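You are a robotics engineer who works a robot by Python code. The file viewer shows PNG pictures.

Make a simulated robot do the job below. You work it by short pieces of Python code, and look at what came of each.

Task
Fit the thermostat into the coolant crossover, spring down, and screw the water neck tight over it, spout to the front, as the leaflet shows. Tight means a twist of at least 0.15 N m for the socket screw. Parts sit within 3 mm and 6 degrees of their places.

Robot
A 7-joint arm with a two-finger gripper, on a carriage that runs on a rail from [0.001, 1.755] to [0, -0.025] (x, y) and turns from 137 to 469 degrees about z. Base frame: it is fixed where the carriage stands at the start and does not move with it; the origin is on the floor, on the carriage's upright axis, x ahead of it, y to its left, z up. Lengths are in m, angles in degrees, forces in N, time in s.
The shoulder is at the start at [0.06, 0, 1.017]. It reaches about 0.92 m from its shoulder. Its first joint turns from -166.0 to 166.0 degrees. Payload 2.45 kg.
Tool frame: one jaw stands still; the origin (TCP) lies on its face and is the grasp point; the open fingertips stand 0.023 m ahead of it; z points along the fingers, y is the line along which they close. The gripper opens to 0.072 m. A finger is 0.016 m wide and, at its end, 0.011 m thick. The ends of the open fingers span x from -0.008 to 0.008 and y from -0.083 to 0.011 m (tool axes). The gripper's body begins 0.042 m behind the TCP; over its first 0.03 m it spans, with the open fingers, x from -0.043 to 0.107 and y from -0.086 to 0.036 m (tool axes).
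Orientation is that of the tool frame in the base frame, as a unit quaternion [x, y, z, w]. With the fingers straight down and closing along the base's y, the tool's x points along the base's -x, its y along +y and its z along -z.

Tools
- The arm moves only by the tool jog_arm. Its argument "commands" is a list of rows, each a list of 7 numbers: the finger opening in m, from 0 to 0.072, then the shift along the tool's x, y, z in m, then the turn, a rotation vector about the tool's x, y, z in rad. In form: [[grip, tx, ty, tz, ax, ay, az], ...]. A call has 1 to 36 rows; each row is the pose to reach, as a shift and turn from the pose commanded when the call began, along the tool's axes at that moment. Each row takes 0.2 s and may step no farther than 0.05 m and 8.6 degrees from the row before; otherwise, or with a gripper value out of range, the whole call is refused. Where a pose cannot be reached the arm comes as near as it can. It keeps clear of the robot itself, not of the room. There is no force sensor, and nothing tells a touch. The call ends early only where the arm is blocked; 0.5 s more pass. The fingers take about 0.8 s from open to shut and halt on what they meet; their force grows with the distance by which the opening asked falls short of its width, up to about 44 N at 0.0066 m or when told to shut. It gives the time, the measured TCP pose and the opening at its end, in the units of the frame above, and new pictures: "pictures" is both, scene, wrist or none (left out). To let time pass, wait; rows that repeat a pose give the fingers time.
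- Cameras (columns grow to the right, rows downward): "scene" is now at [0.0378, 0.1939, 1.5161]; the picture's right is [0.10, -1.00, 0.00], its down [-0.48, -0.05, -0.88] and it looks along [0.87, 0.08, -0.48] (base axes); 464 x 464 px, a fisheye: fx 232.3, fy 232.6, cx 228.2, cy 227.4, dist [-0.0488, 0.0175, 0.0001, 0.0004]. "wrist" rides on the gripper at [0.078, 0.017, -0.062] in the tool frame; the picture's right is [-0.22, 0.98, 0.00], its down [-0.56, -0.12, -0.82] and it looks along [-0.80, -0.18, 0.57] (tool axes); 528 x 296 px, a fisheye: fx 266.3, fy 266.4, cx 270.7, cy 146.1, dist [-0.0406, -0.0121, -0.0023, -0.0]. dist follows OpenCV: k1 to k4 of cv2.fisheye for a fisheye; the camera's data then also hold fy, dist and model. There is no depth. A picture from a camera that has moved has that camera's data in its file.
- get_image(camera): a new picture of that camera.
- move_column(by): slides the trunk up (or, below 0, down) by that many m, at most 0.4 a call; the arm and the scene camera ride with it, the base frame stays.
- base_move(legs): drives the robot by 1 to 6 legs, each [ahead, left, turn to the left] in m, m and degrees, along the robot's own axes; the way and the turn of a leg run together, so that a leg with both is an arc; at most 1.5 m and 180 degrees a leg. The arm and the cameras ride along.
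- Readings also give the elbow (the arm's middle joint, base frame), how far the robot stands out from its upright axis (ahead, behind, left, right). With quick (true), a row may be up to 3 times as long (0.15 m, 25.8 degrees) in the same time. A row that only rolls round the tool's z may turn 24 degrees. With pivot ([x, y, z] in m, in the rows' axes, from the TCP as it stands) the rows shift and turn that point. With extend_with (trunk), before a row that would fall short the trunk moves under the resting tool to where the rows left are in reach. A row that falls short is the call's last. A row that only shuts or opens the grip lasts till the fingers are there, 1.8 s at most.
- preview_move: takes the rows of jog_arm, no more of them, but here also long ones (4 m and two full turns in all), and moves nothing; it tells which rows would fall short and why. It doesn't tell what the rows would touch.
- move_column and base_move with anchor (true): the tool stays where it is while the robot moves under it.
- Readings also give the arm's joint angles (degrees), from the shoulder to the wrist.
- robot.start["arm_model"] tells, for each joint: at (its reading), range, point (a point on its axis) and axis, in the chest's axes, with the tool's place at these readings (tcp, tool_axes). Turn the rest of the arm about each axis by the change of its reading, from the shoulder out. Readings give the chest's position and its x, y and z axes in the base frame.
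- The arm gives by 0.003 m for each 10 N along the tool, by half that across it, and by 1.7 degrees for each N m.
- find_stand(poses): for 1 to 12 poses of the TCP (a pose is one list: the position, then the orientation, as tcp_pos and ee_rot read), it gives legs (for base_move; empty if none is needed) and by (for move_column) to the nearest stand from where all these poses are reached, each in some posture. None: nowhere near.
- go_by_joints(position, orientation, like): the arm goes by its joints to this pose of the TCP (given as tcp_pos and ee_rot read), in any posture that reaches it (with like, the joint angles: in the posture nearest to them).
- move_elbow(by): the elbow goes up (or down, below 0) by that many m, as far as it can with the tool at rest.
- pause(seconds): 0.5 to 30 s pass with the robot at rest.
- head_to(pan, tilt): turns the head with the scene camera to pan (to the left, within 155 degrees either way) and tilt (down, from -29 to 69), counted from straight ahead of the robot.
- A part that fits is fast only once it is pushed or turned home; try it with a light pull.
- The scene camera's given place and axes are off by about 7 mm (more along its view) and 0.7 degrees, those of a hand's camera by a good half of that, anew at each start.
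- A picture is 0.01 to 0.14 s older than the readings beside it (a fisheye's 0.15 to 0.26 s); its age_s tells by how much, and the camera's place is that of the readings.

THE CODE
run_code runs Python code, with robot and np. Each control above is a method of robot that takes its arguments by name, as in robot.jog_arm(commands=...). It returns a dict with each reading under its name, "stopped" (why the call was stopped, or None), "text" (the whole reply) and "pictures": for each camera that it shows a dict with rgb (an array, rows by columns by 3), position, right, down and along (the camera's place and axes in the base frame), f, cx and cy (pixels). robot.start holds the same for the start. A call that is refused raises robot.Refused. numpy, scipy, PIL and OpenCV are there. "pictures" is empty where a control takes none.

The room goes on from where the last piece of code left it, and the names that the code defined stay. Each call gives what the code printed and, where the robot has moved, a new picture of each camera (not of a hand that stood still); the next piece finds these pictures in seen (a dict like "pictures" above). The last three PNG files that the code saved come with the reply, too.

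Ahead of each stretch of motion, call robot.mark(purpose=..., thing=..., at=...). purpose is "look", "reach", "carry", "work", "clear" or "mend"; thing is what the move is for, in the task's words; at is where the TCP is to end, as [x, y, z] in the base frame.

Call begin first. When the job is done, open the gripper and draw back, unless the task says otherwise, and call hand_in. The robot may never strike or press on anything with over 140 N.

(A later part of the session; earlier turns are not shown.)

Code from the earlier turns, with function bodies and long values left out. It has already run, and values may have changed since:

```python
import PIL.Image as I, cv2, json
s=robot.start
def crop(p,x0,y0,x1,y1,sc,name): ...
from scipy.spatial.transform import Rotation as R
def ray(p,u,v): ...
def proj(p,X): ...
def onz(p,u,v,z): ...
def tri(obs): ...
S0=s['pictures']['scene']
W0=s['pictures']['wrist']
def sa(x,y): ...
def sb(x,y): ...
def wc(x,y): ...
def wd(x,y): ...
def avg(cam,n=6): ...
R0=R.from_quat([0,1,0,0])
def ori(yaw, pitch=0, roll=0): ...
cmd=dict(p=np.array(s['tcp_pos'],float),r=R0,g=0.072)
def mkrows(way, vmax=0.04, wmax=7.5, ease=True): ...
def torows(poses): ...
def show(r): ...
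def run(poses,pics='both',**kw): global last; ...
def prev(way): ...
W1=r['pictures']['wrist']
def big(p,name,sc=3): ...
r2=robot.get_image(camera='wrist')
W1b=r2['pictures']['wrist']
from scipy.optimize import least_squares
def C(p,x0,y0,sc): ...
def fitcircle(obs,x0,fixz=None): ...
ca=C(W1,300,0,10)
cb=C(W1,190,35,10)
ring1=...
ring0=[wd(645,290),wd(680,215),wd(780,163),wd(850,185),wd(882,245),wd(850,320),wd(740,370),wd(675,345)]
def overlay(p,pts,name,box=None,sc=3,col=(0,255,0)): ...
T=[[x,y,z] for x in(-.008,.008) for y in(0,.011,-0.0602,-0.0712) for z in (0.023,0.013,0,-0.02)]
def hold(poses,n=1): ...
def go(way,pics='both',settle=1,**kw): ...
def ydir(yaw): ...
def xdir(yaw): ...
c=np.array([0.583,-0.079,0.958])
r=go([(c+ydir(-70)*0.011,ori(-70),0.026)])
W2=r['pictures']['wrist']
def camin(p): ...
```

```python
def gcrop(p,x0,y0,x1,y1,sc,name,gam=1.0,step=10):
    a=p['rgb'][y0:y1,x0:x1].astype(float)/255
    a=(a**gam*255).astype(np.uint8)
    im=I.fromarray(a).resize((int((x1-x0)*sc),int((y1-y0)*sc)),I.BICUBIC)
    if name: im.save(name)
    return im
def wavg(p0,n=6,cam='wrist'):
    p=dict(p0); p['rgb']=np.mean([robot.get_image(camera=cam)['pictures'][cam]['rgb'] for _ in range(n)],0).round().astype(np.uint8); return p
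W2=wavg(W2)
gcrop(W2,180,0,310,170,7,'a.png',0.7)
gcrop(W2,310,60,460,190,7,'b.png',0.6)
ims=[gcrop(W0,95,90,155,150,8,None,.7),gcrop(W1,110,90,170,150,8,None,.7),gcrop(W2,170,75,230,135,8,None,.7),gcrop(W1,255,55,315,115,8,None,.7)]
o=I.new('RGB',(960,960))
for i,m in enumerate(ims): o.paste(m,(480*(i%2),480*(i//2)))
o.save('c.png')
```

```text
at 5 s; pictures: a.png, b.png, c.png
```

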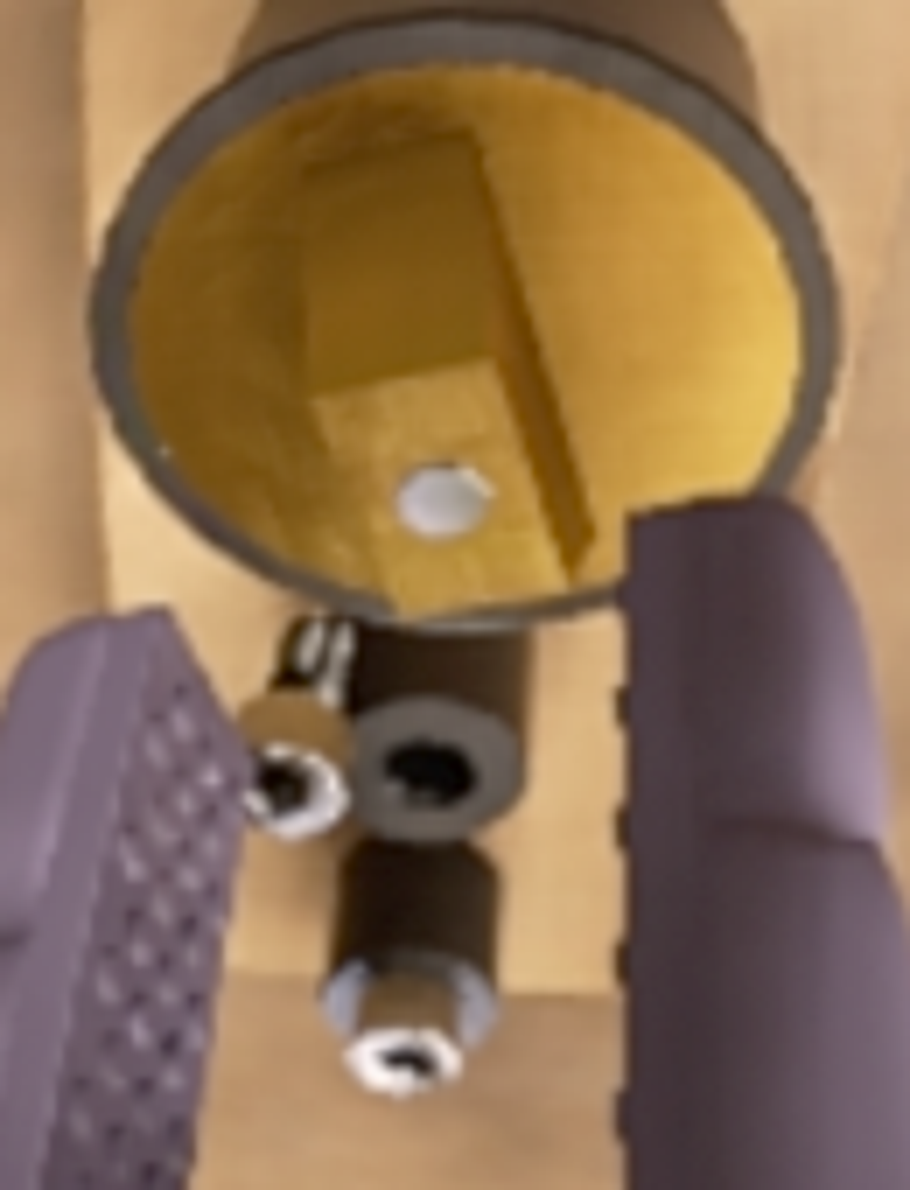

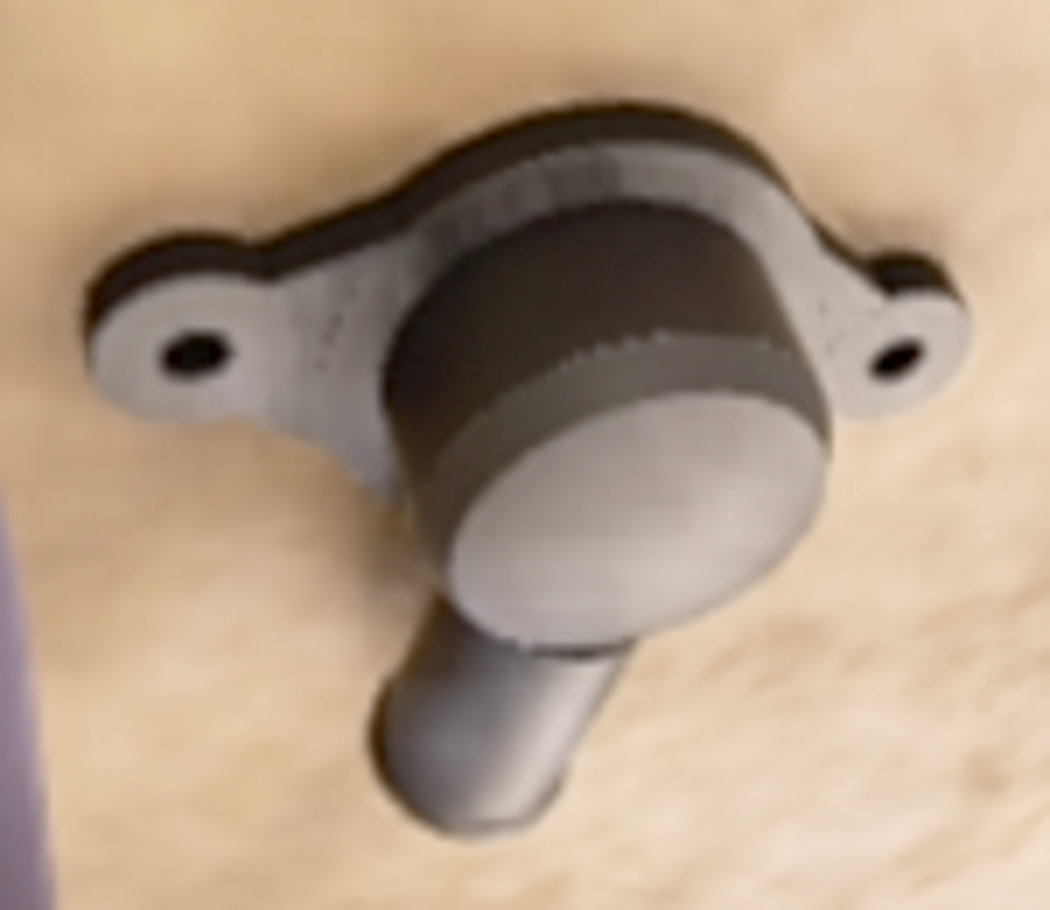

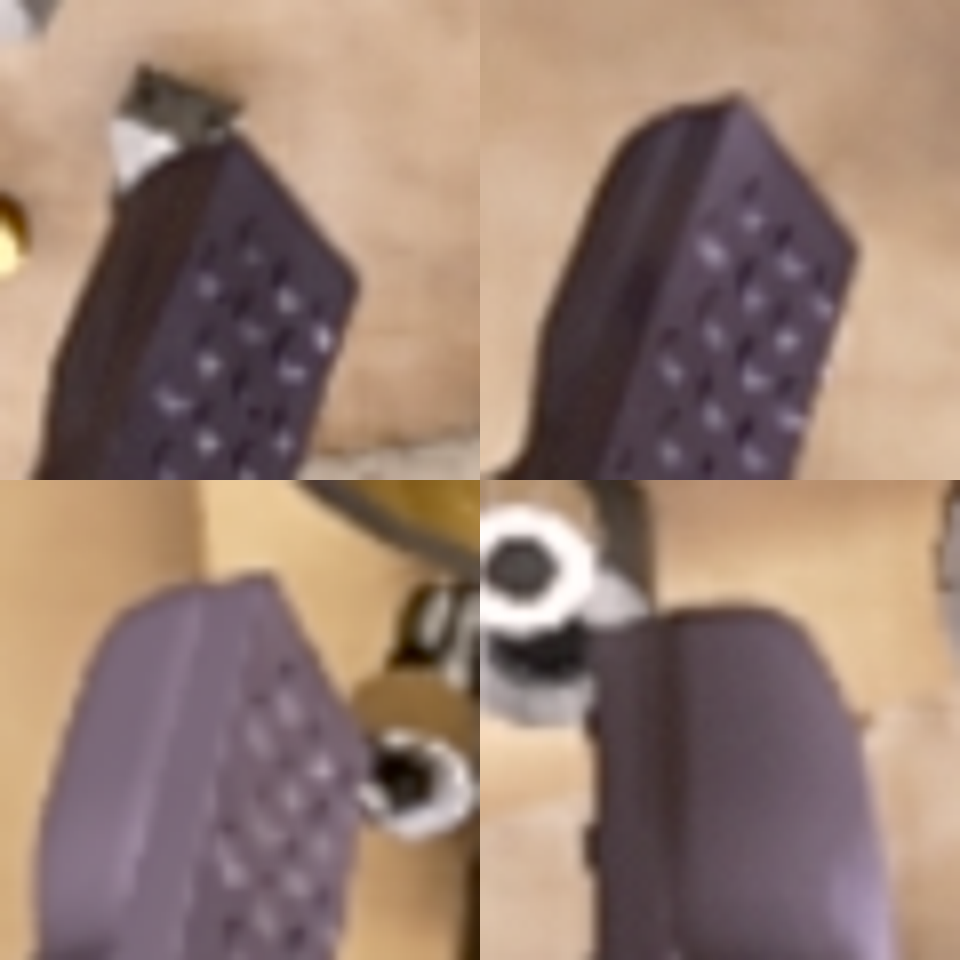

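```python
W0['cmdp']=np.array([0.375,-0.2636,1.150]);W0['cmdr']=R0
W1['cmdp']=np.array([0.535,-0.118,0.98]);W1['cmdr']=ori(-10)
W2['cmdp']=cmd['p'].copy();W2['cmdr']=cmd['r']
def camR(p): return R.from_matrix(np.array([p['right'],p['down'],p['along']]).T)
# nominal mount as the readings give it
MT0=np.mean([p['rot'].inv().apply(p['position']-p['tcp']) for p in (W0,W1,W2)],0)
MR0=R.concatenate([p['rot'].inv()*camR(p) for p in (W0,W1,W2)]).mean()
print(MT0,MR0.as_matrix().T)
for p in (W0,W1,W2): print(np.degrees((MR0.inv()*p['rot'].inv()*camR(p)).as_rotvec()))
def mkcam(p,tp,tr,mt,mr):
    M=(tr*mr).as_matrix(); q=dict(p); q.update(position=tp+tr.apply(mt),right=M[:,0],down=M[:,1],along=M[:,2]); return q
def toolpose(p):
    # mean of the TCP reading and the pose that the camera reading implies
    r1=camR(p)*MR0.inv(); r=R.concatenate([r1,p['rot']]).mean()
    return 0.5*(p['tcp']+p['position']-r.apply(MT0)),r
def px(x0,y0,sc,x,y): return np.array([x0+x/sc-.5,y0+y/sc-.5])
FING=[(0.072,1,px(95,90,8,240,135)),(0.072,-1,px(95,90,8,362,278)),(0.06,1,px(110,90,8,262,90)),(0.06,-1,px(110,90,8,382,245)),(0.026,1,px(170,75,8,272,90)),(0.026,-1,px(170,75,8,372,275)),(None,1,px(180,0,7,628,515))]
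c2a=C(W2,180,0,7);c2b=C(W2,310,60,7)
VIEWS={'W0':W0,'W1':W1,'W2':W2}
OBS={}
def add(name,*o):
    for p,u,v in o:
        k=[k for k,q in VIEWS.items() if q is p]; k=k[0] if k else 'S'
        OBS.setdefault(name,[]).append((k,np.array([u,v])))
add('pin',wd(803,332),ca(595,832),c2a(443,502))
add('scrA',wd(193,283),cb(235,642),c2a(405,1060),sb(582,455))
add('scrB',wd(445,195),cb(700,310),c2a(293,790),sb(488,492))
add('slvB',wd(405,235),cb(730,415),c2a(432,770))
add('nh1',wd(320,475),c2b(197,355),sb(450,370))
add('nh2',c2b(898,360),sb(366,220))
add('ntop',wd(385,720),c2b(640,520))
add('t1',ca(410,845),c2a(398,618))
add('t2',ca(695,695),c2a(313,398))
add('t3',ca(770,800),c2a(495,357))
add('t4',ca(510,965),c2a(572,583))
add('b2',ca(735,490),c2a(303,168))
add('b3',ca(810,590),c2a(472,130))
add('boardFR',wc(80,127),(W1,523/3-.5,162/3-.5),sb(625,570))
add('bolt1',wc(673,195),(W1,1430/3-.5,74/3-.5),sa(935,835))
add('bolt2',wc(622,362),(W1,1397/3-.5,303/3-.5),sa(918,703))
add('bossR',sa(820,685),wc(808,381));add('bossL',sa(617,678),wc(935,370))
def bundle(verbose=True,sp=0.0006,sr=0.12):
    global MT,MR,PTS,CAM,POSE,FG
    vk=list(VIEWS);pk=list(OBS)
    base={k:toolpose(VIEWS[k]) for k in vk}
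    X0=[tri([(VIEWS.get(k,S0),*uv) for k,uv in OBS[n]])[0] for n in pk]
    def unpack(x):
        mt=MT0+x[:3]*1e-3; mr=MR0*R.from_rotvec(np.radians(x[3:6])); fg=x[6:9]
        cams={};poses={}
        q=dict(S0);M=(camR(S0)*R.from_rotvec(np.radians(x[12:15]))).as_matrix();q.update(position=S0['position']+x[9:12]*1e-3,right=M[:,0],down=M[:,1],along=M[:,2]);cams['S']=q
        for i,k in enumerate(vk):
            d=x[15+6*i:21+6*i];tp=base[k][0]+d[:3]*1e-3;tr=R.from_rotvec(np.radians(d[3:]))*base[k][1]
            poses[k]=(tp,tr);cams[k]=mkcam(VIEWS[k],tp,tr,mt,mr)
        pts=np.array(X0)+x[15+6*len(vk):].reshape(-1,3)*1e-3
        return mt,mr,fg,cams,poses,pts
    def res(x,det=False):
        mt,mr,fg,cams,poses,pts=unpack(x)
        o=[x[:3]/3,x[3:6]/0.35,(fg-[7.5,0.6,23])/[0.6,0.5,0.4],x[9:12]/6,x[12:15]/0.6]
        for i in range(len(vk)): d=x[15+6*i:21+6*i];o+=[d[:3]/(sp*1e3),d[3:]/sr]
        ct=mkcam(W0,np.zeros(3),R.identity(),mt,mr)
        for w,sg,uv in FING:
            e=proj(ct,[sg*fg[0]*1e-3,fg[1]*1e-3 if w is None else -w-fg[1]*1e-3,fg[2]*1e-3])[0]-uv;o.append(e/0.5)
            if det: print('fing',w,sg,e.round(2))
        for n,X in zip(pk,pts):
            es=[proj(cams[k],X)[0]-uv for k,uv in OBS[n]];o+=[e/0.4 for e in es]
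            if det: print(n,X.round(4),[(k,round(float(np.linalg.norm(e)),1)) for (k,_),e in zip(OBS[n],es)])
        return np.concatenate(o)
    o=least_squares(res,np.zeros(15+6*len(vk)+3*len(pk)),loss='soft_l1',f_scale=2)
    MT,MR,FG,CAM,POSE,pts=unpack(o.x);PTS=dict(zip(pk,pts))
    if verbose: res(o.x,True)
    cov=np.linalg.inv(o.jac.T@o.jac)
    print('mount',MT,o.x[:6].round(2),'sd',np.sqrt(np.diag(cov))[:6].round(2),'fg',FG,'scene',o.x[9:15].round(2),'cost',o.cost)
    for i,k in enumerate(vk): print(k,o.x[15+6*i:21+6*i].round(2),'pose-cmd',((POSE[k][0]-VIEWS[k]['cmdp'])*1e3).round(1),np.degrees((POSE[k][1]*VIEWS[k]['cmdr'].inv()).as_rotvec()).round(2))
bundle()
```

```text
[ 0.0775  0.0151 -0.062 ] [[-0.2173  0.9761 -0.    ]
 [-0.5598 -0.1246 -0.8192]
 [-0.7996 -0.178   0.5735]]
[-0.0328 -0.0343 -0.0987]
[ 0.1137 -0.0048  0.0101]
[-0.0808  0.0392  0.0886]
fing 0.072 1 [ 0.3  -0.18]
fing 0.072 -1 [0.21 0.03]
fing 0.06 1 [-0.08  0.43]
fing 0.06 -1 [-0.13  0.33]
fing 0.026 1 [0.12 0.02]
fing 0.026 -1 [ 0.04 -0.24]
fing None 1 [-0.08 -0.2 ]
pin [ 0.5818 -0.0792  0.9229] [('W0', 0.5), ('W1', 0.2), ('W2', 0.2)]
scrA [ 0.5809 -0.1866  0.897 ] [('W0', 0.3), ('W1', 0.2), ('W2', 0.3), ('S', 0.4)]
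scrB [ 0.5678 -0.1407  0.8952] [('W0', 0.2), ('W1', 0.4), ('W2', 0.5), ('S', 0.2)]
slvB [ 0.582  -0.1448  0.8883] [('W0', 0.4), ('W1', 0.5), ('W2', 0.6)]
nh1 [ 0.6623 -0.1549  0.8697] [('W0', 0.1), ('W2', 0.1), ('S', 0.3)]
nh2 [ 0.7596 -0.1317  0.8745] [('W2', 0.0), ('S', 0.0)]
ntop [ 0.7124 -0.1441  0.8975] [('W0', 0.0), ('W2', 0.0)]
t1 [ 0.5793 -0.0908  0.9224] [('W1', 0.1), ('W2', 0.1)]
t2 [ 0.573  -0.0715  0.9225] [('W1', 0.3), ('W2', 0.2)]
t3 [ 0.5843 -0.0677  0.9217] [('W1', 0.8), ('W2', 0.5)]
t4 [ 0.5913 -0.0863  0.9226] [('W1', 0.8), ('W2', 0.5)]
b2 [ 0.5702 -0.0634  0.9068] [('W1', 0.6), ('W2', 0.4)]
b3 [ 0.5812 -0.0596  0.906 ] [('W1', 0.5), ('W2', 0.3)]
boardFR [ 0.5449 -0.2095  0.8653] [('W0', 0.2), ('W1', 0.2), ('S', 0.4)]
bolt1 [0.5886 0.0474 0.8748] [('W0', 0.4), ('W1', 0.1), ('S', 0.7)]
bolt2 [0.6916 0.0488 0.8741] [('W0', 0.2), ('W1', 0.1), ('S', 0.1)]
bossR [0.6398 0.1131 0.9374] [('S', 0.1), ('W0', 0.0)]
bossL [0.6388 0.2166 0.9377] [('S', 0.2), ('W0', 0.1)]
mount [ 0.0751  0.0166 -0.0608] [-2.33  1.51  1.22 -0.37  0.24  0.12] sd [0.62 0.41 0.69 0.21 0.19 0.15] fg [ 7.5909  1.4557 22.9766] scene [ 2.68 -0.53 -0.08  0.25  0.01 -0.03] cost 24.052489987487963
W0 [ 0.24  0.01 -0.04 -0.   -0.04 -0.03] pose-cmd [-0.1  0.  -0.4] [-0.06 -0.04 -0.02]
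W1 [-0.21 -0.9   0.    0.02  0.05 -0.1 ] pose-cmd [ 0.  -1.9  1.4] [ 0.14 -0.14  0.03]
W2 [-0.05  0.9   0.03 -0.04 -0.03  0.08] pose-cmd [ 0.7 -1.   0.4] [-0.16 -0.02 -0.24]
at 5 s; pictures: none, as the robot has not moved
```

```python
def CC(k,x0,y0,sc): return lambda x,y:(CAM[k],x0+x/sc-.5,y0+y/sc-.5)
a1=CC('W1',300,0,10);a2=CC('W2',180,0,7)
ring1=[a1(165,680),a1(215,540),a1(330,425),a1(560,355),a1(720,395),a1(830,485),a1(880,620),a1(840,740),a1(215,820)]
ring2=[a2(130,330),a2(165,220),a2(280,110),a2(460,65),a2(640,110),a2(760,210),a2(803,340),a2(775,460),a2(170,460),a2(290,560),a2(480,608)]
print(fitcircle(ring1+ring2,[0.58,-0.08,0.9,0.025]))
print(fitcircle([a2(88,330),a2(130,195),a2(260,70),a2(460,15),a2(680,85),a2(800,205),a2(840,340),a2(812,470),a2(140,465),a2(270,575),a2(480,630)],[0.58,-0.08,0.9,0.025],0.906))
c=np.array([0.5815,-0.0788,0.932]); yw=-71
robot.mark(purpose="reach",thing="thermostat",at=list(c+ydir(yw)*0.0062))
ps=mkrows([(c+ydir(yw)*0.009+[0,0,0.015],ori(yw),0.022),(c+ydir(yw)*0.0085,ori(yw),0.022)],vmax=0.012)
ps+=[(c+ydir(yw)*0.0068,ori(yw),0.014),(c+ydir(yw)*0.0062,ori(yw),0.007)]
r=run(hold(ps,2))
W3=r['pictures']['wrist'];big(W3,'a.png')
```

```text
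(array([ 0.5822, -0.0796,  0.9059,  0.0248]), array([ 0.03, -0.34,  0.21,  0.73, -0.13, -0.28,  0.53, -0.1 , -0.25,
        0.11, -0.44, -0.07,  0.22, -0.26, -0.06, -0.24,  0.38,  0.09,
       -0.45,  0.41]))
(array([ 0.582 , -0.0791,  0.9083,  0.0277]), array([ 0.52, -0.49,  0.08,  1.33, -0.56, -0.95, -0.51,  1.13, -0.46,
       -0.7 ,  0.6 ]))
t 6.9 tcp [0.5867, -0.0775, 0.931] ypr [-71.04  -0.16  -0.03] w 0.0114 J [5.7, 37.3, -3.8, 97.9, -10.7, 52.2, 46.4] stopped None | err mm [-0.7 -0.7 -1. ]
at 7 s; pictures: scene, wrist, a.png
```

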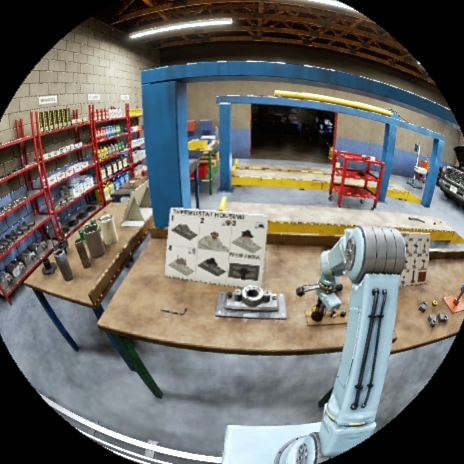

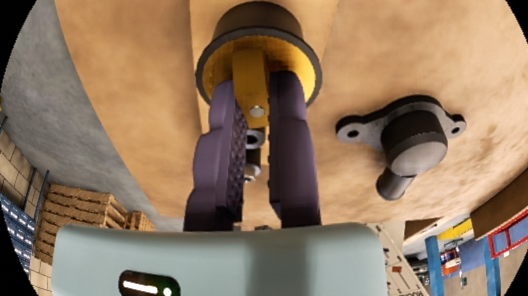

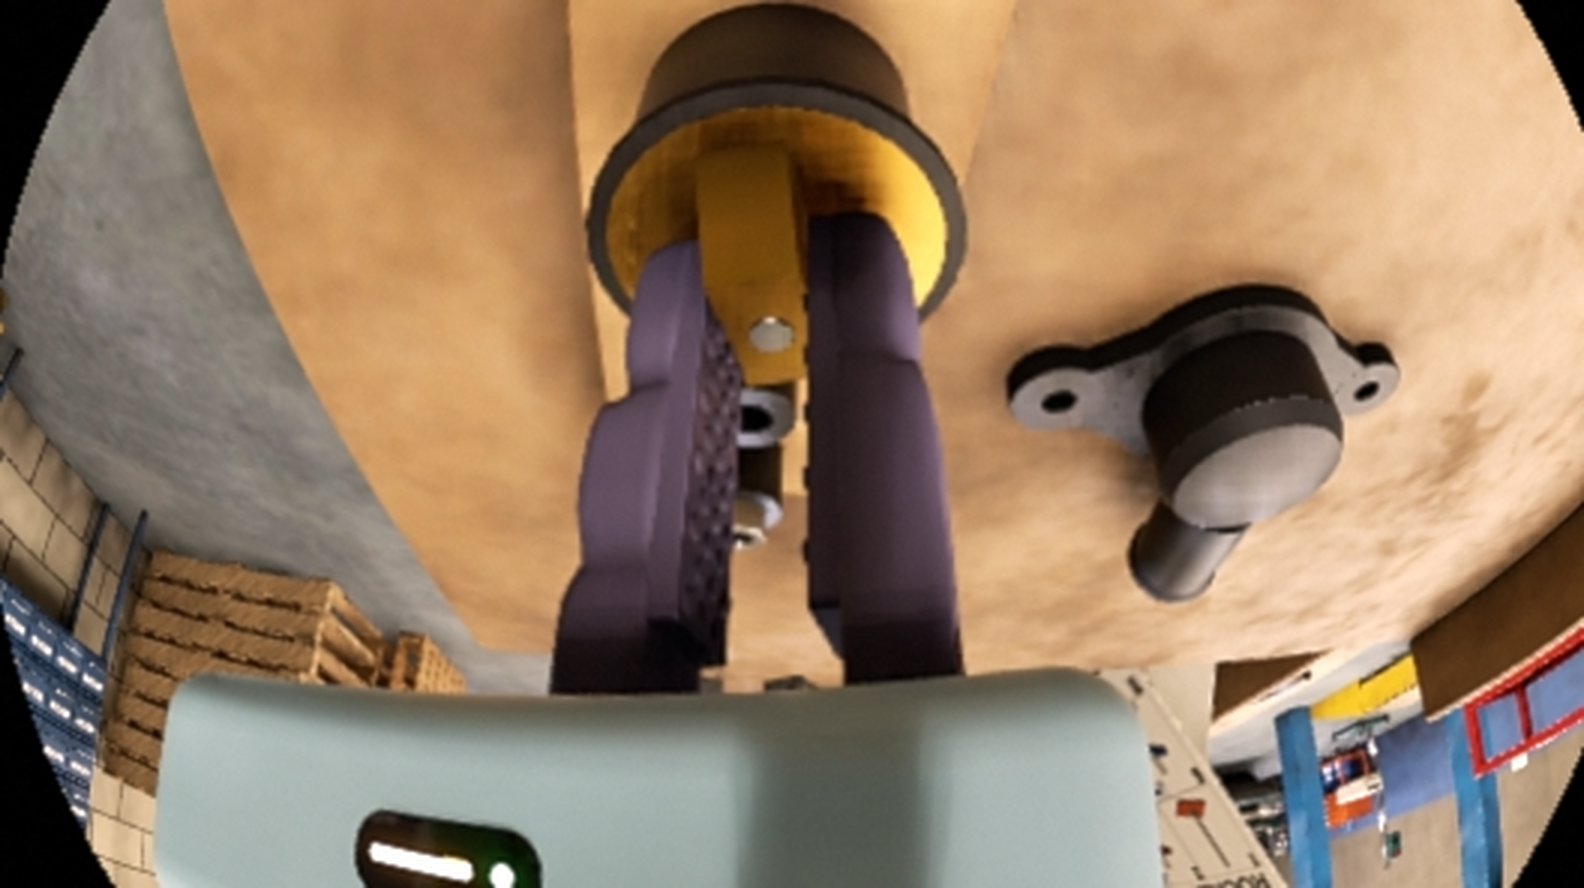

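```python
def reg(k,r,n=4):
    p=r['pictures']['wrist']; p=wavg(p,n) if n else p; p['cmdp']=cmd['p'].copy();p['cmdr']=cmd['r'];VIEWS[k]=p; 
    tp,tr=toolpose(p); POSE[k]=(tp,tr); CAM[k]=mkcam(p,tp,tr,MT,MR); return p
W3=reg('W3',r)
robot.mark(purpose="carry",thing="thermostat",at=[0.639,0.171,0.963])
p0=cmd['p'].copy()
ps=[(p0+[0,0,z],ori(-71),0.007) for z in (0.005,0.018,0.035)]
sv=dict(cmd); cmd.update(p=ps[-1][0])
ps+=mkrows([(p0+[0,0.005,0.07],ori(-66),0.007),(np.array([0.592,0.0,1.03]),ori(-40),0.007),(np.array([0.605,0.105,1.03]),ori(0),0.007)])
cmd.update(sv)
r=run(hold(ps))
W4=reg('W4',r,6);big(W4,'a.png')
gcrop(W4,330,100,528,296,5,'b.png');I.open('b.png').rotate(180).save('b.png')
```

```text
t 10.1 tcp [0.6036, 0.1056, 1.0287] ypr [ 0.11  0.   -0.34] w 0.0064 J [-2.7, 33.5, 12.9, 86.4, -28.3, 71.9, -2.5] stopped None | err mm [-1.4  0.6 -1.3]
at 10 s; pictures: scene, wrist, a.png, b.png
```

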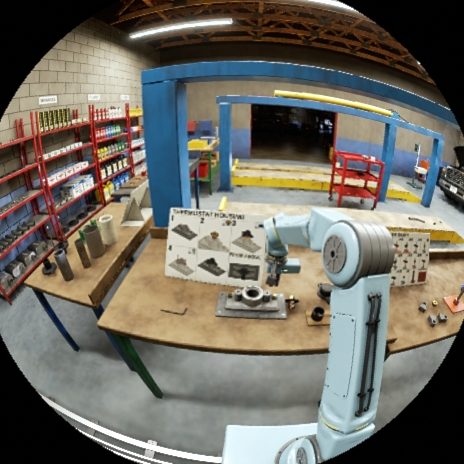

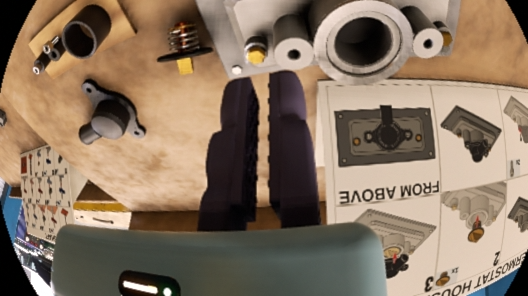

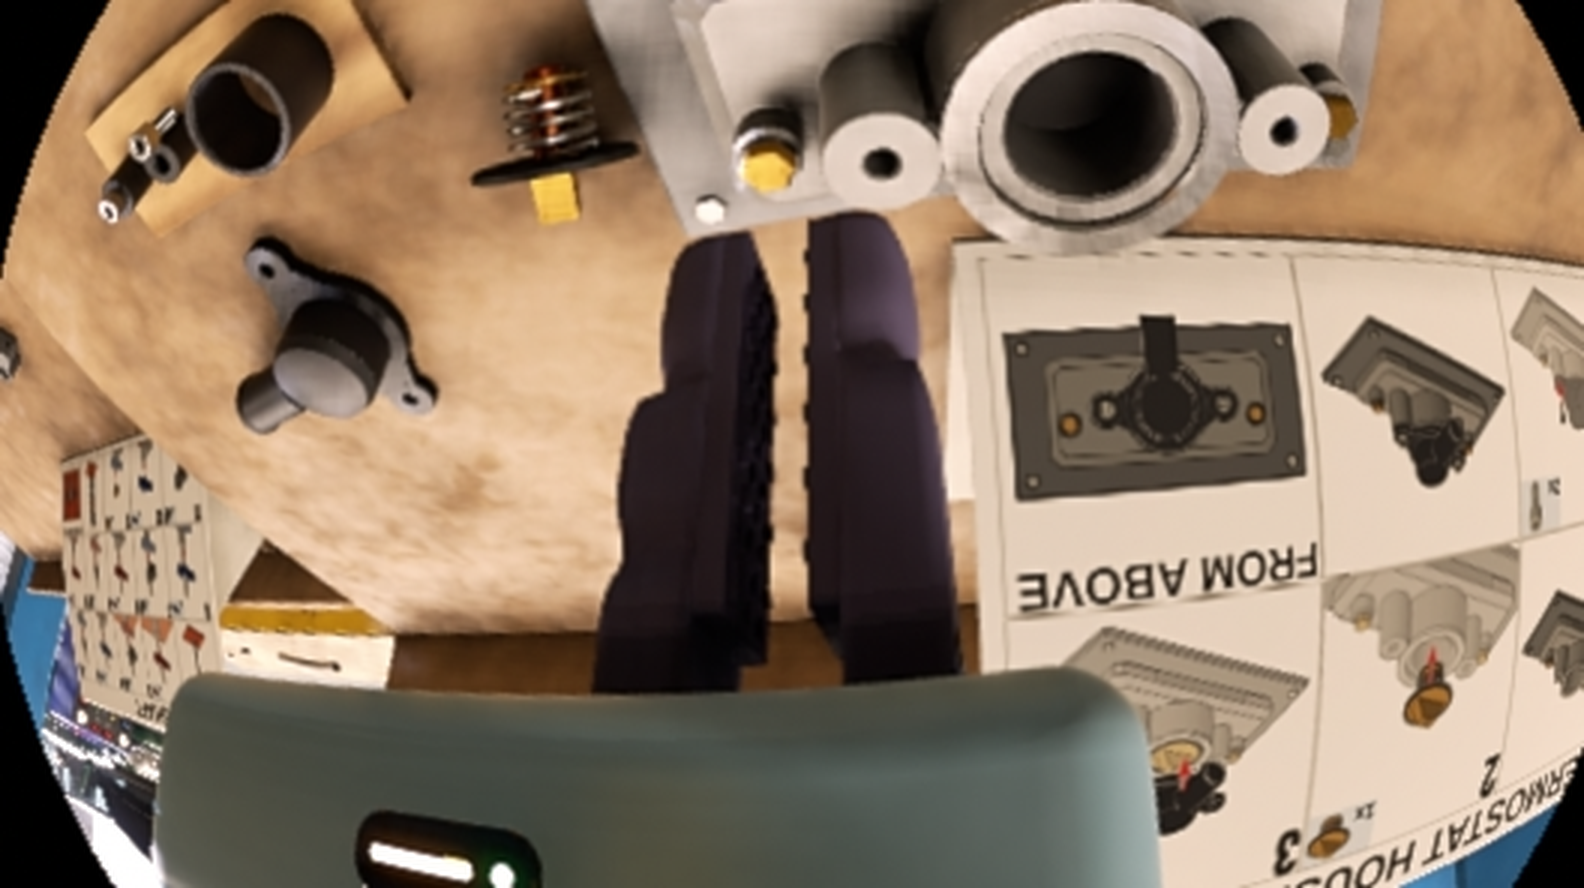

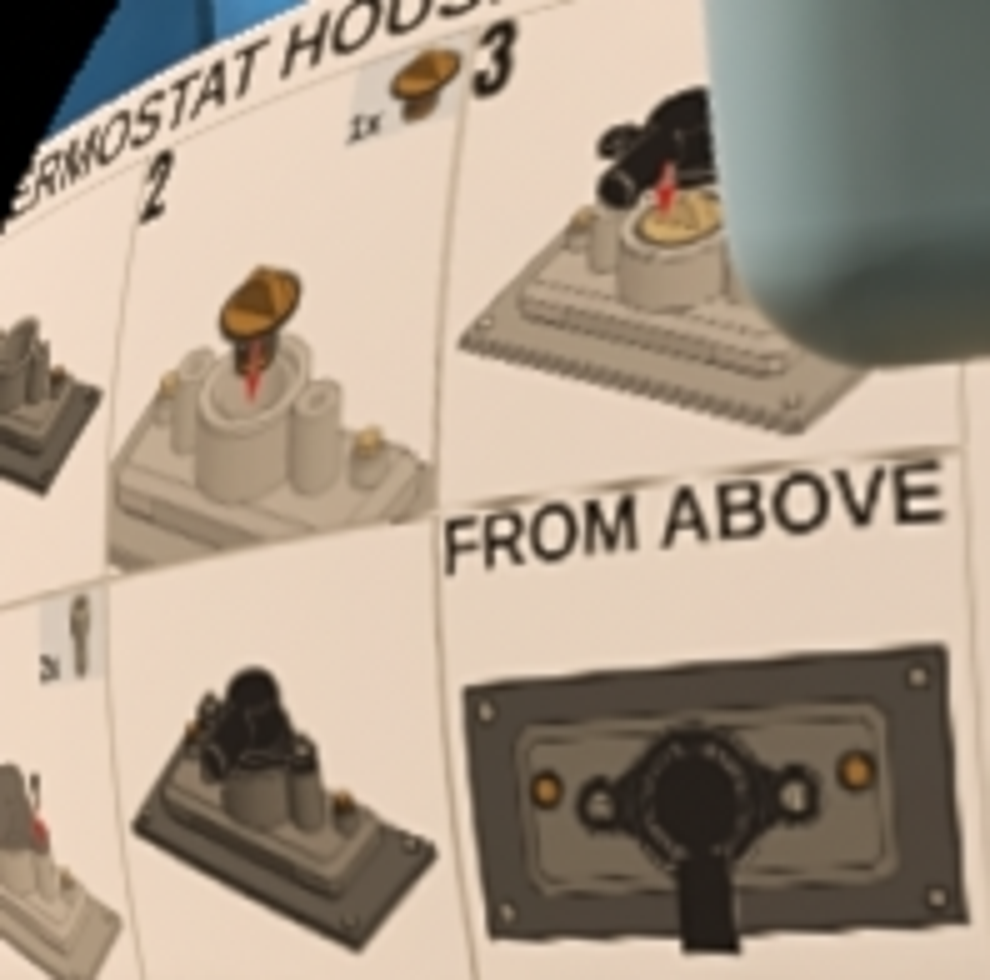

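```python
S1=avg('scene',6)
W4n=wavg(W4,6); print(np.abs(W4n['rgb'].astype(int)-W4['rgb'])[10:80,150:220].mean())
gcrop(W4n,145,10,225,85,12,'a.png',0.7)
gcrop(S1,270,270,350,335,14,'b.png',0.8)
gcrop(W4n,215,0,465,90,6,'c.png',0.9)
for n in ('nh1','nh2','scrA','scrB','bolt2','bossR','bossL'): print(n,proj(CAM['W4'],PTS[n])[0]*3+1.5)
print('pin in W3',proj(CAM['W3'],PTS['pin'])[0]*3+1.5, POSE['W3'][1].inv().apply(PTS['pin']-POSE['W3'][0]))
```

```text
taken
0.3731292517006803
nh1 [268.5628 274.1587]
nh2 [409.5485 402.4208]
scrA [108.8519 215.4398]
scrB [142.5717 151.2877]
bolt2 [708.5943 213.7445]
bossR [879.3448 170.3677]
bossL [1284.1364  134.0985]
pin in W3 [766.1879 343.0455] [ 0.0003 -0.0059  0.0084]
at 10 s; pictures: a.png, b.png, c.png
```

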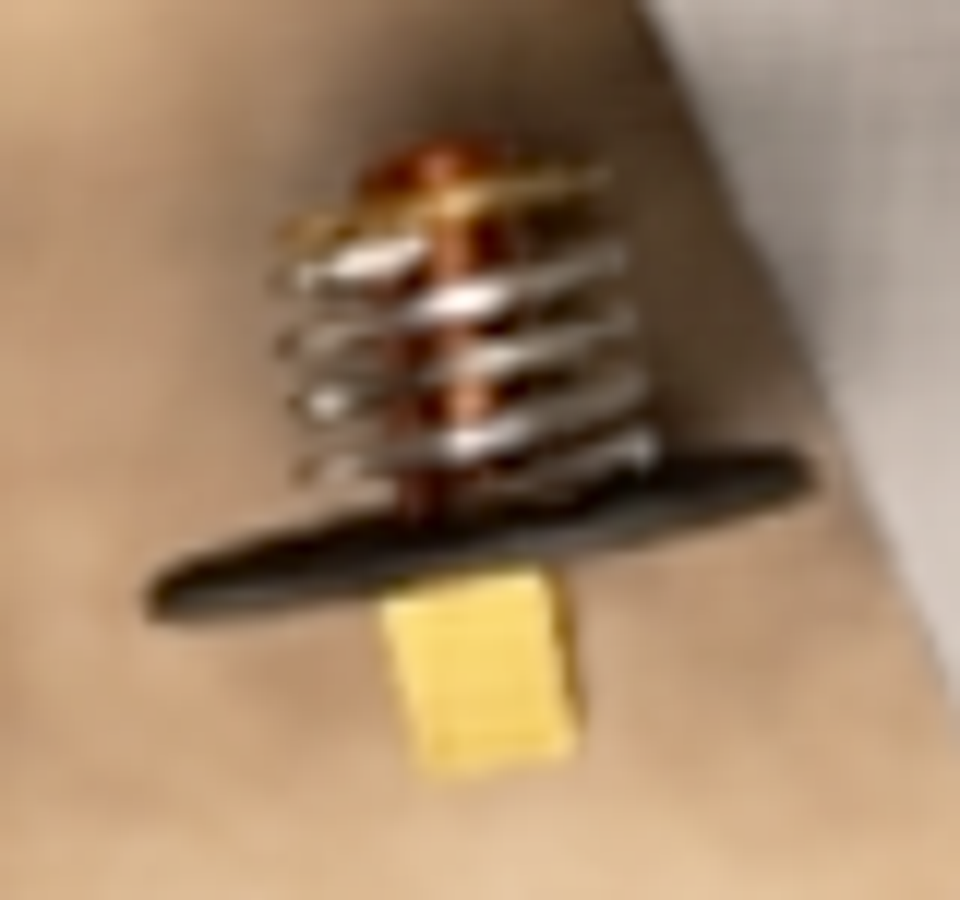

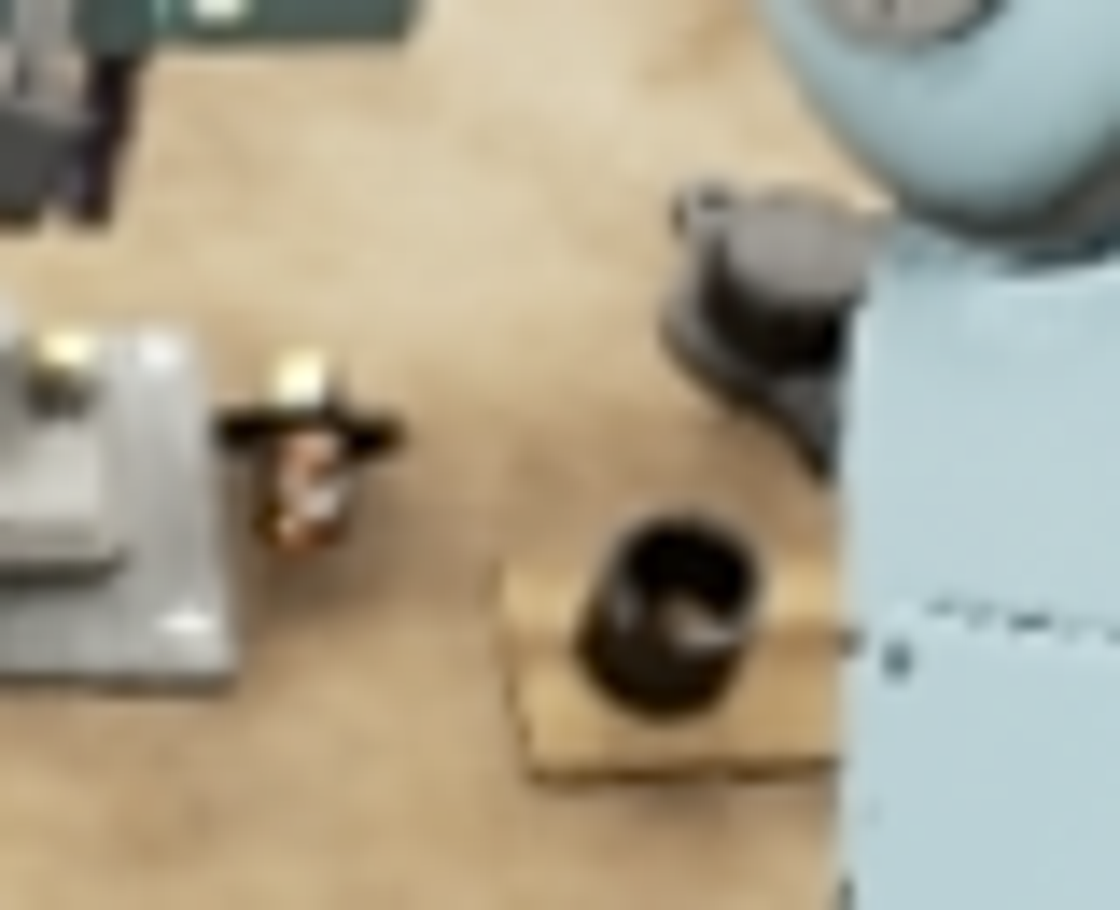

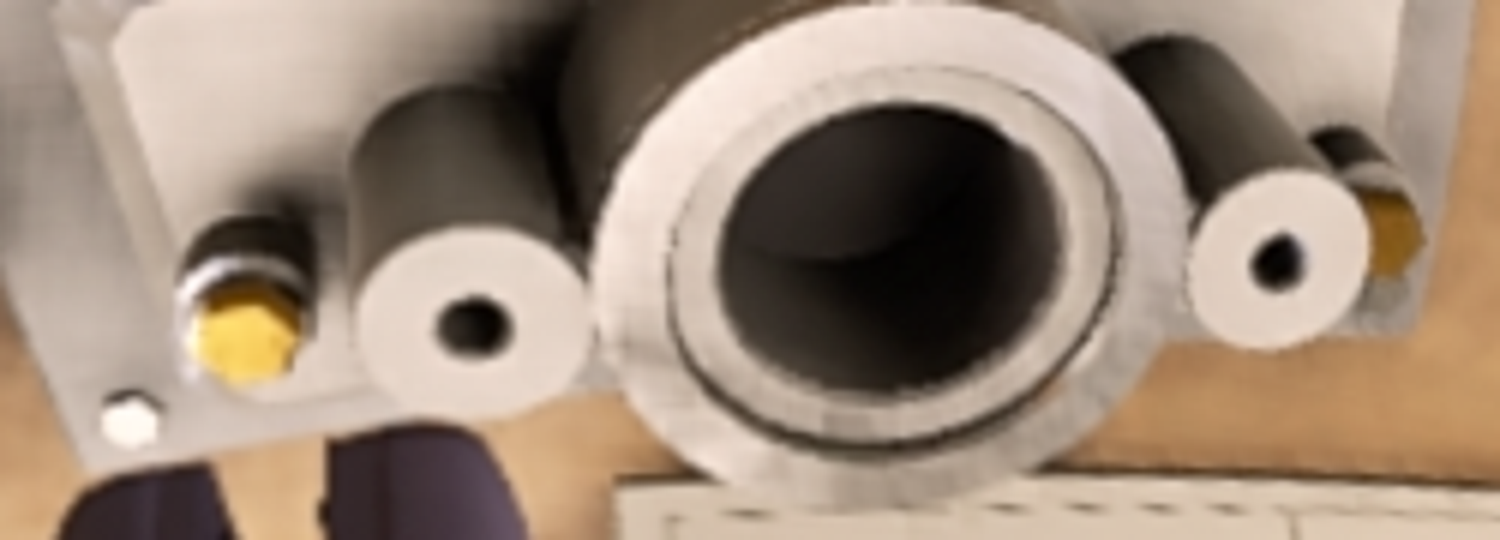

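```python
def b3(p): return lambda x,y:(p,x/3-.5,y/3-.5)
c4=C(W4,215,0,6)
add('bossR',c4(474,327));add('bossL',c4(1279,262));add('bolt2',c4(130,420))
add('nh1',b3(W4)(268,270),b3(W3)(1059,400));add('nh2',b3(W4)(410,399),b3(W3)(1367,391))
add('scrA',b3(W4)(108,211));add('scrB',b3(W4)(141,146));add('slvB',b3(W4)(163,163),b3(W3)(752,418))
add('ntop',b3(W3)(1258,475),b3(W4)(322,381))
bundle()
k4=CC('W4',215,0,6)
zt=(PTS['bossR'][2]+PTS['bossL'][2])/2
print('recess',fitcircle([k4(668,270),k4(700,170),k4(790,95),k4(930,65),k4(1050,105),k4(1110,190),k4(1120,250),k4(1085,355),k4(980,435),k4(850,455),k4(740,415),k4(685,350)],[.64,.166,zt,.028],zt))
print('bore',fitcircle([k4(718,265),k4(760,165),k4(900,103),k4(1010,135),k4(1060,230),k4(1020,340),k4(870,397),k4(760,360)],[.64,.166,zt,.028],zt-0.003))
print('outer',fitcircle([k4(590,280),k4(640,140),k4(780,30),k4(940,3),k4(1110,70),k4(1183,200),k4(1150,365),k4(1040,470),k4(850,512),k4(680,460)],[.64,.166,zt,.028],zt))
```

```text
fing 0.072 1 [ 0.19 -0.33]
fing 0.072 -1 [ 0.09 -0.03]
fing 0.06 1 [-0.15  0.31]
fing 0.06 -1 [-0.19  0.31]
fing 0.026 1 [0.25 0.  ]
fing 0.026 -1 [ 0.13 -0.16]
fing None 1 [-0.02 -0.04]
pin [ 0.5815 -0.0791  0.9224] [('W0', 0.4), ('W1', 0.2), ('W2', 0.2)]
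scrA [ 0.5809 -0.1865  0.8964] [('W0', 0.3), ('W1', 0.2), ('W2', 0.3), ('S', 0.4), ('W4', 0.0)]
scrB [ 0.5675 -0.1406  0.8947] [('W0', 0.2), ('W1', 0.4), ('W2', 0.5), ('S', 0.3), ('W4', 0.3)]
slvB [ 0.5819 -0.1447  0.8879] [('W0', 0.4), ('W1', 0.4), ('W2', 0.7), ('W4', 0.3), ('W3', 0.3)]
nh1 [ 0.6623 -0.1546  0.8687] [('W0', 0.2), ('W2', 0.1), ('S', 0.3), ('W4', 0.2), ('W3', 0.2)]
nh2 [ 0.7624 -0.1329  0.8712] [('W2', 0.1), ('S', 0.1), ('W4', 0.2), ('W3', 0.2)]
ntop [ 0.7127 -0.1437  0.8963] [('W0', 0.1), ('W2', 0.2), ('W3', 0.1), ('W4', 0.3)]
t1 [ 0.579  -0.0907  0.9219] [('W1', 0.1), ('W2', 0.1)]
t2 [ 0.5726 -0.0713  0.922 ] [('W1', 0.3), ('W2', 0.2)]
t3 [ 0.5839 -0.0675  0.9212] [('W1', 0.8), ('W2', 0.5)]
t4 [ 0.591  -0.0861  0.922 ] [('W1', 0.8), ('W2', 0.5)]
b2 [ 0.5698 -0.0632  0.9063] [('W1', 0.6), ('W2', 0.4)]
b3 [ 0.5808 -0.0594  0.9055] [('W1', 0.4), ('W2', 0.3)]
boardFR [ 0.5448 -0.2095  0.8649] [('W0', 0.2), ('W1', 0.2), ('S', 0.5)]
bolt1 [0.5881 0.0478 0.874 ] [('W0', 0.4), ('W1', 0.1), ('S', 0.7)]
bolt2 [0.6917 0.0496 0.873 ] [('W0', 0.3), ('W1', 0.1), ('S', 0.1), ('W4', 0.1)]
bossR [0.6393 0.1139 0.9363] [('S', 0.1), ('W0', 0.2), ('W4', 0.1)]
bossL [0.6387 0.2172 0.9365] [('S', 0.3), ('W0', 0.1), ('W4', 0.1)]
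mount [ 0.0751  0.0164 -0.0606] [-2.37  1.31  1.37 -0.36  0.32  0.02] sd [0.59 0.33 0.61 0.17 0.15 0.11] fg [ 7.6014  1.402  22.9754] scene [ 2.    0.02  0.18  0.2  -0.03 -0.11] cost 29.145151674777217
W0 [ 0.26 -0.04 -0.07 -0.01 -0.03 -0.06] pose-cmd [-0.1 -0.  -0.4] [-0.07 -0.03 -0.04]
W1 [-0.5  -0.72 -0.2   0.02  0.06 -0.1 ] pose-cmd [-0.2 -1.7  1.2] [ 0.14 -0.12  0.02]
W2 [-0.24  1.33 -0.16 -0.    0.05  0.14] pose-cmd [ 0.5 -0.6  0.2] [-0.13  0.06 -0.17]
W3 [-0.06 -0.24  0.28 -0.03 -0.09 -0.08] pose-cmd [ 0.  -1.  -0.4] [-0.22 -0.14 -0.11]
W4 [ 0.52  0.    0.16 -0.02 -0.03  0.12] pose-cmd [-0.5  0.1 -1. ] [-0.31  0.03  0.17]
recess (array([0.6384, 0.1655, 0.9353, 0.0287]), array([-0.27,  0.48,  0.1 ,  0.04,  0.27, -0.51, -0.4 ,  0.28,  0.38,
        0.24, -0.18, -0.45]))
bore (array([0.6381, 0.1653, 0.9409, 0.0218]), array([-0.09, -0.07, -0.  ,  0.24, -0.36,  0.29, -0.27,  0.26]))
outer (array([ 0.6397,  0.1657, -2.5035,  0.0379]), array([-0.  , -0.09, -0.01,  0.08,  0.21, -0.35, -0.11,  0.51, -0.42,
        0.18]))
at 10 s; pictures: none, as the robot has not moved
```

```python
Sc=dict(CAM['S']);Sc['rgb']=S1['rgb']; print(S1['position'],S0['position'],S1['along'],S0['along'])
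t4=CC('W4',145,10,12); ts=C(Sc,270,270,14)
print('flange mid',tri([t4(483,535),ts(310,432)]))
print('bridge face',tri([t4(483,675),ts(300,378)]))
print('wax end',tri([t4(440,175),ts(292,530)]))
def frame(az,el,ro):
    a=np.array([np.cos(np.radians(el))*np.cos(np.radians(az)),np.cos(np.radians(el))*np.sin(np.radians(az)),np.sin(np.radians(el))])
    h=np.array([-np.sin(np.radians(az)),np.cos(np.radians(az)),0]); u=np.cross(a,h)
    c,s_=np.cos(np.radians(ro)),np.sin(np.radians(ro))
    return a,h*c+u*s_,-h*s_+u*c   # axis, thickness dir, length dir(up)
th=np.linspace(0,2*np.pi,72,endpoint=False)
def circ(c,e1,e2,r): return c+r*(np.outer(np.cos(th),e1)+np.outer(np.sin(th),e2))
def tmodel(x):
    F=x[:3];a,h,u=frame(*x[3:6])
    d=dict(fl=circ(F,h,u,0.0277),fb=circ(F-a*0.003,h,u,0.0277),sp=circ(F-a*x[6],h,u,x[7]))
    d['top']=np.array([F+a*0.016+h*i*0.006+u*j*0.0102 for i,j in((-1,1),(1,1),(1,-1),(-1,-1))])
    d['base']=np.array([F+h*i*0.006+u*j*0.0195 for i,j in((-1,1),(1,1),(1,-1),(-1,-1))])
    return d
def ext(p,P,dirn):
    q=proj(p,P);k=q@dirn; w=np.exp((k-k.max())*8);w2=np.exp((k.min()-k)*8); return w2@q/w2.sum(),w@q/w.sum()
uv=lambda o:np.array(o[1:])
def res(x):
    m=tmodel(x);o=[];cam=CAM['W4']
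    dn=np.array([670,-130.]);dn/=np.linalg.norm(dn)
    l,r_=ext(cam,(m['fl']+m['fb'])/2,dn);o+=[l-uv(t4(148,603)),r_-uv(t4(818,468))]
    l,r_=ext(cam,m['sp'],dn);o+=[(l-uv(t4(283,240)))*.6,(r_-uv(t4(612,175)))*.6]
    q=proj(cam,m['top']);o+=[q[0]-uv(t4(425,778)),q[1]-uv(t4(577,755))]
    q=proj(cam,m['base']);o+=[[q[0][0]-uv(t4(385,598))[0],q[1][0]-uv(t4(545,570))[0]]]
    dn=np.array([1,0.]);l,r_=ext(Sc,(m['fl']+m['fb'])/2,dn);o+=[l-uv(ts(220,430)),r_-uv(ts(401,435))]
    o+=[proj(Sc,m['sp'].mean(0))[0]-uv(ts(297,518)),proj(Sc,(m['top'][:2].mean(0)+m['base'][:2].mean(0))/2)[0]-uv(ts(300,380))]
    o+=[[(m['fb'][:,2].min()-0.8615)/0.0015,(m['sp'][:,2].min()-0.8615)/0.0015]]
    return np.concatenate(o)
o=least_squares(res,[0.65,0.01,0.887,0,25,0,0.028,0.015],x_scale=[.001]*3+[1]*3+[.001]*2);TH=o.x;print(TH,o.fun.round(1))
m=tmodel(TH);overlay(CAM['W4'],np.vstack(list(m.values())),'a.png',(145,10,225,85),12)
overlay(Sc,np.vstack(list(m.values())),'b.png',(270,280,320,320),18)
print(m['top'],m['base'])
```

```text
[0.0378 0.1939 1.5156] [0.0378 0.1939 1.5161] [ 0.8744  0.0837 -0.4778] [ 0.8745  0.0838 -0.4778]
flange mid (array([0.65  , 0.0116, 0.886 ]), [0.0, 0.0])
bridge face (array([0.6482, 0.0187, 0.9089]), [0.0002, 0.0002])
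wax end (array([0.6212, 0.0179, 0.8774]), [0.0001, 0.0001])
[  0.6506   0.0117   0.8872  -7.7047  27.7064 -15.6736   0.0285   0.0136] [-0.1  0.1  0.3  0.6 -0.4 -0.  -0.1  0.2  0.3 -0.2  0.  -0.5  0.1 -0.2
 -0.7 -0.3  0.6  0.1  0.1  0.6  0.5  0.2 -0.2  0.3]
[[0.659  0.0075 0.9048]
 [0.662  0.0188 0.9019]
 [0.6703 0.0121 0.8845]
 [0.6673 0.0008 0.8874]] [[ 0.6412  0.0125  0.9052]
 [ 0.6442  0.0237  0.9024]
 [ 0.6601  0.0109  0.8691]
 [ 0.657  -0.0003  0.872 ]]
at 10 s; pictures: a.png, b.png
```

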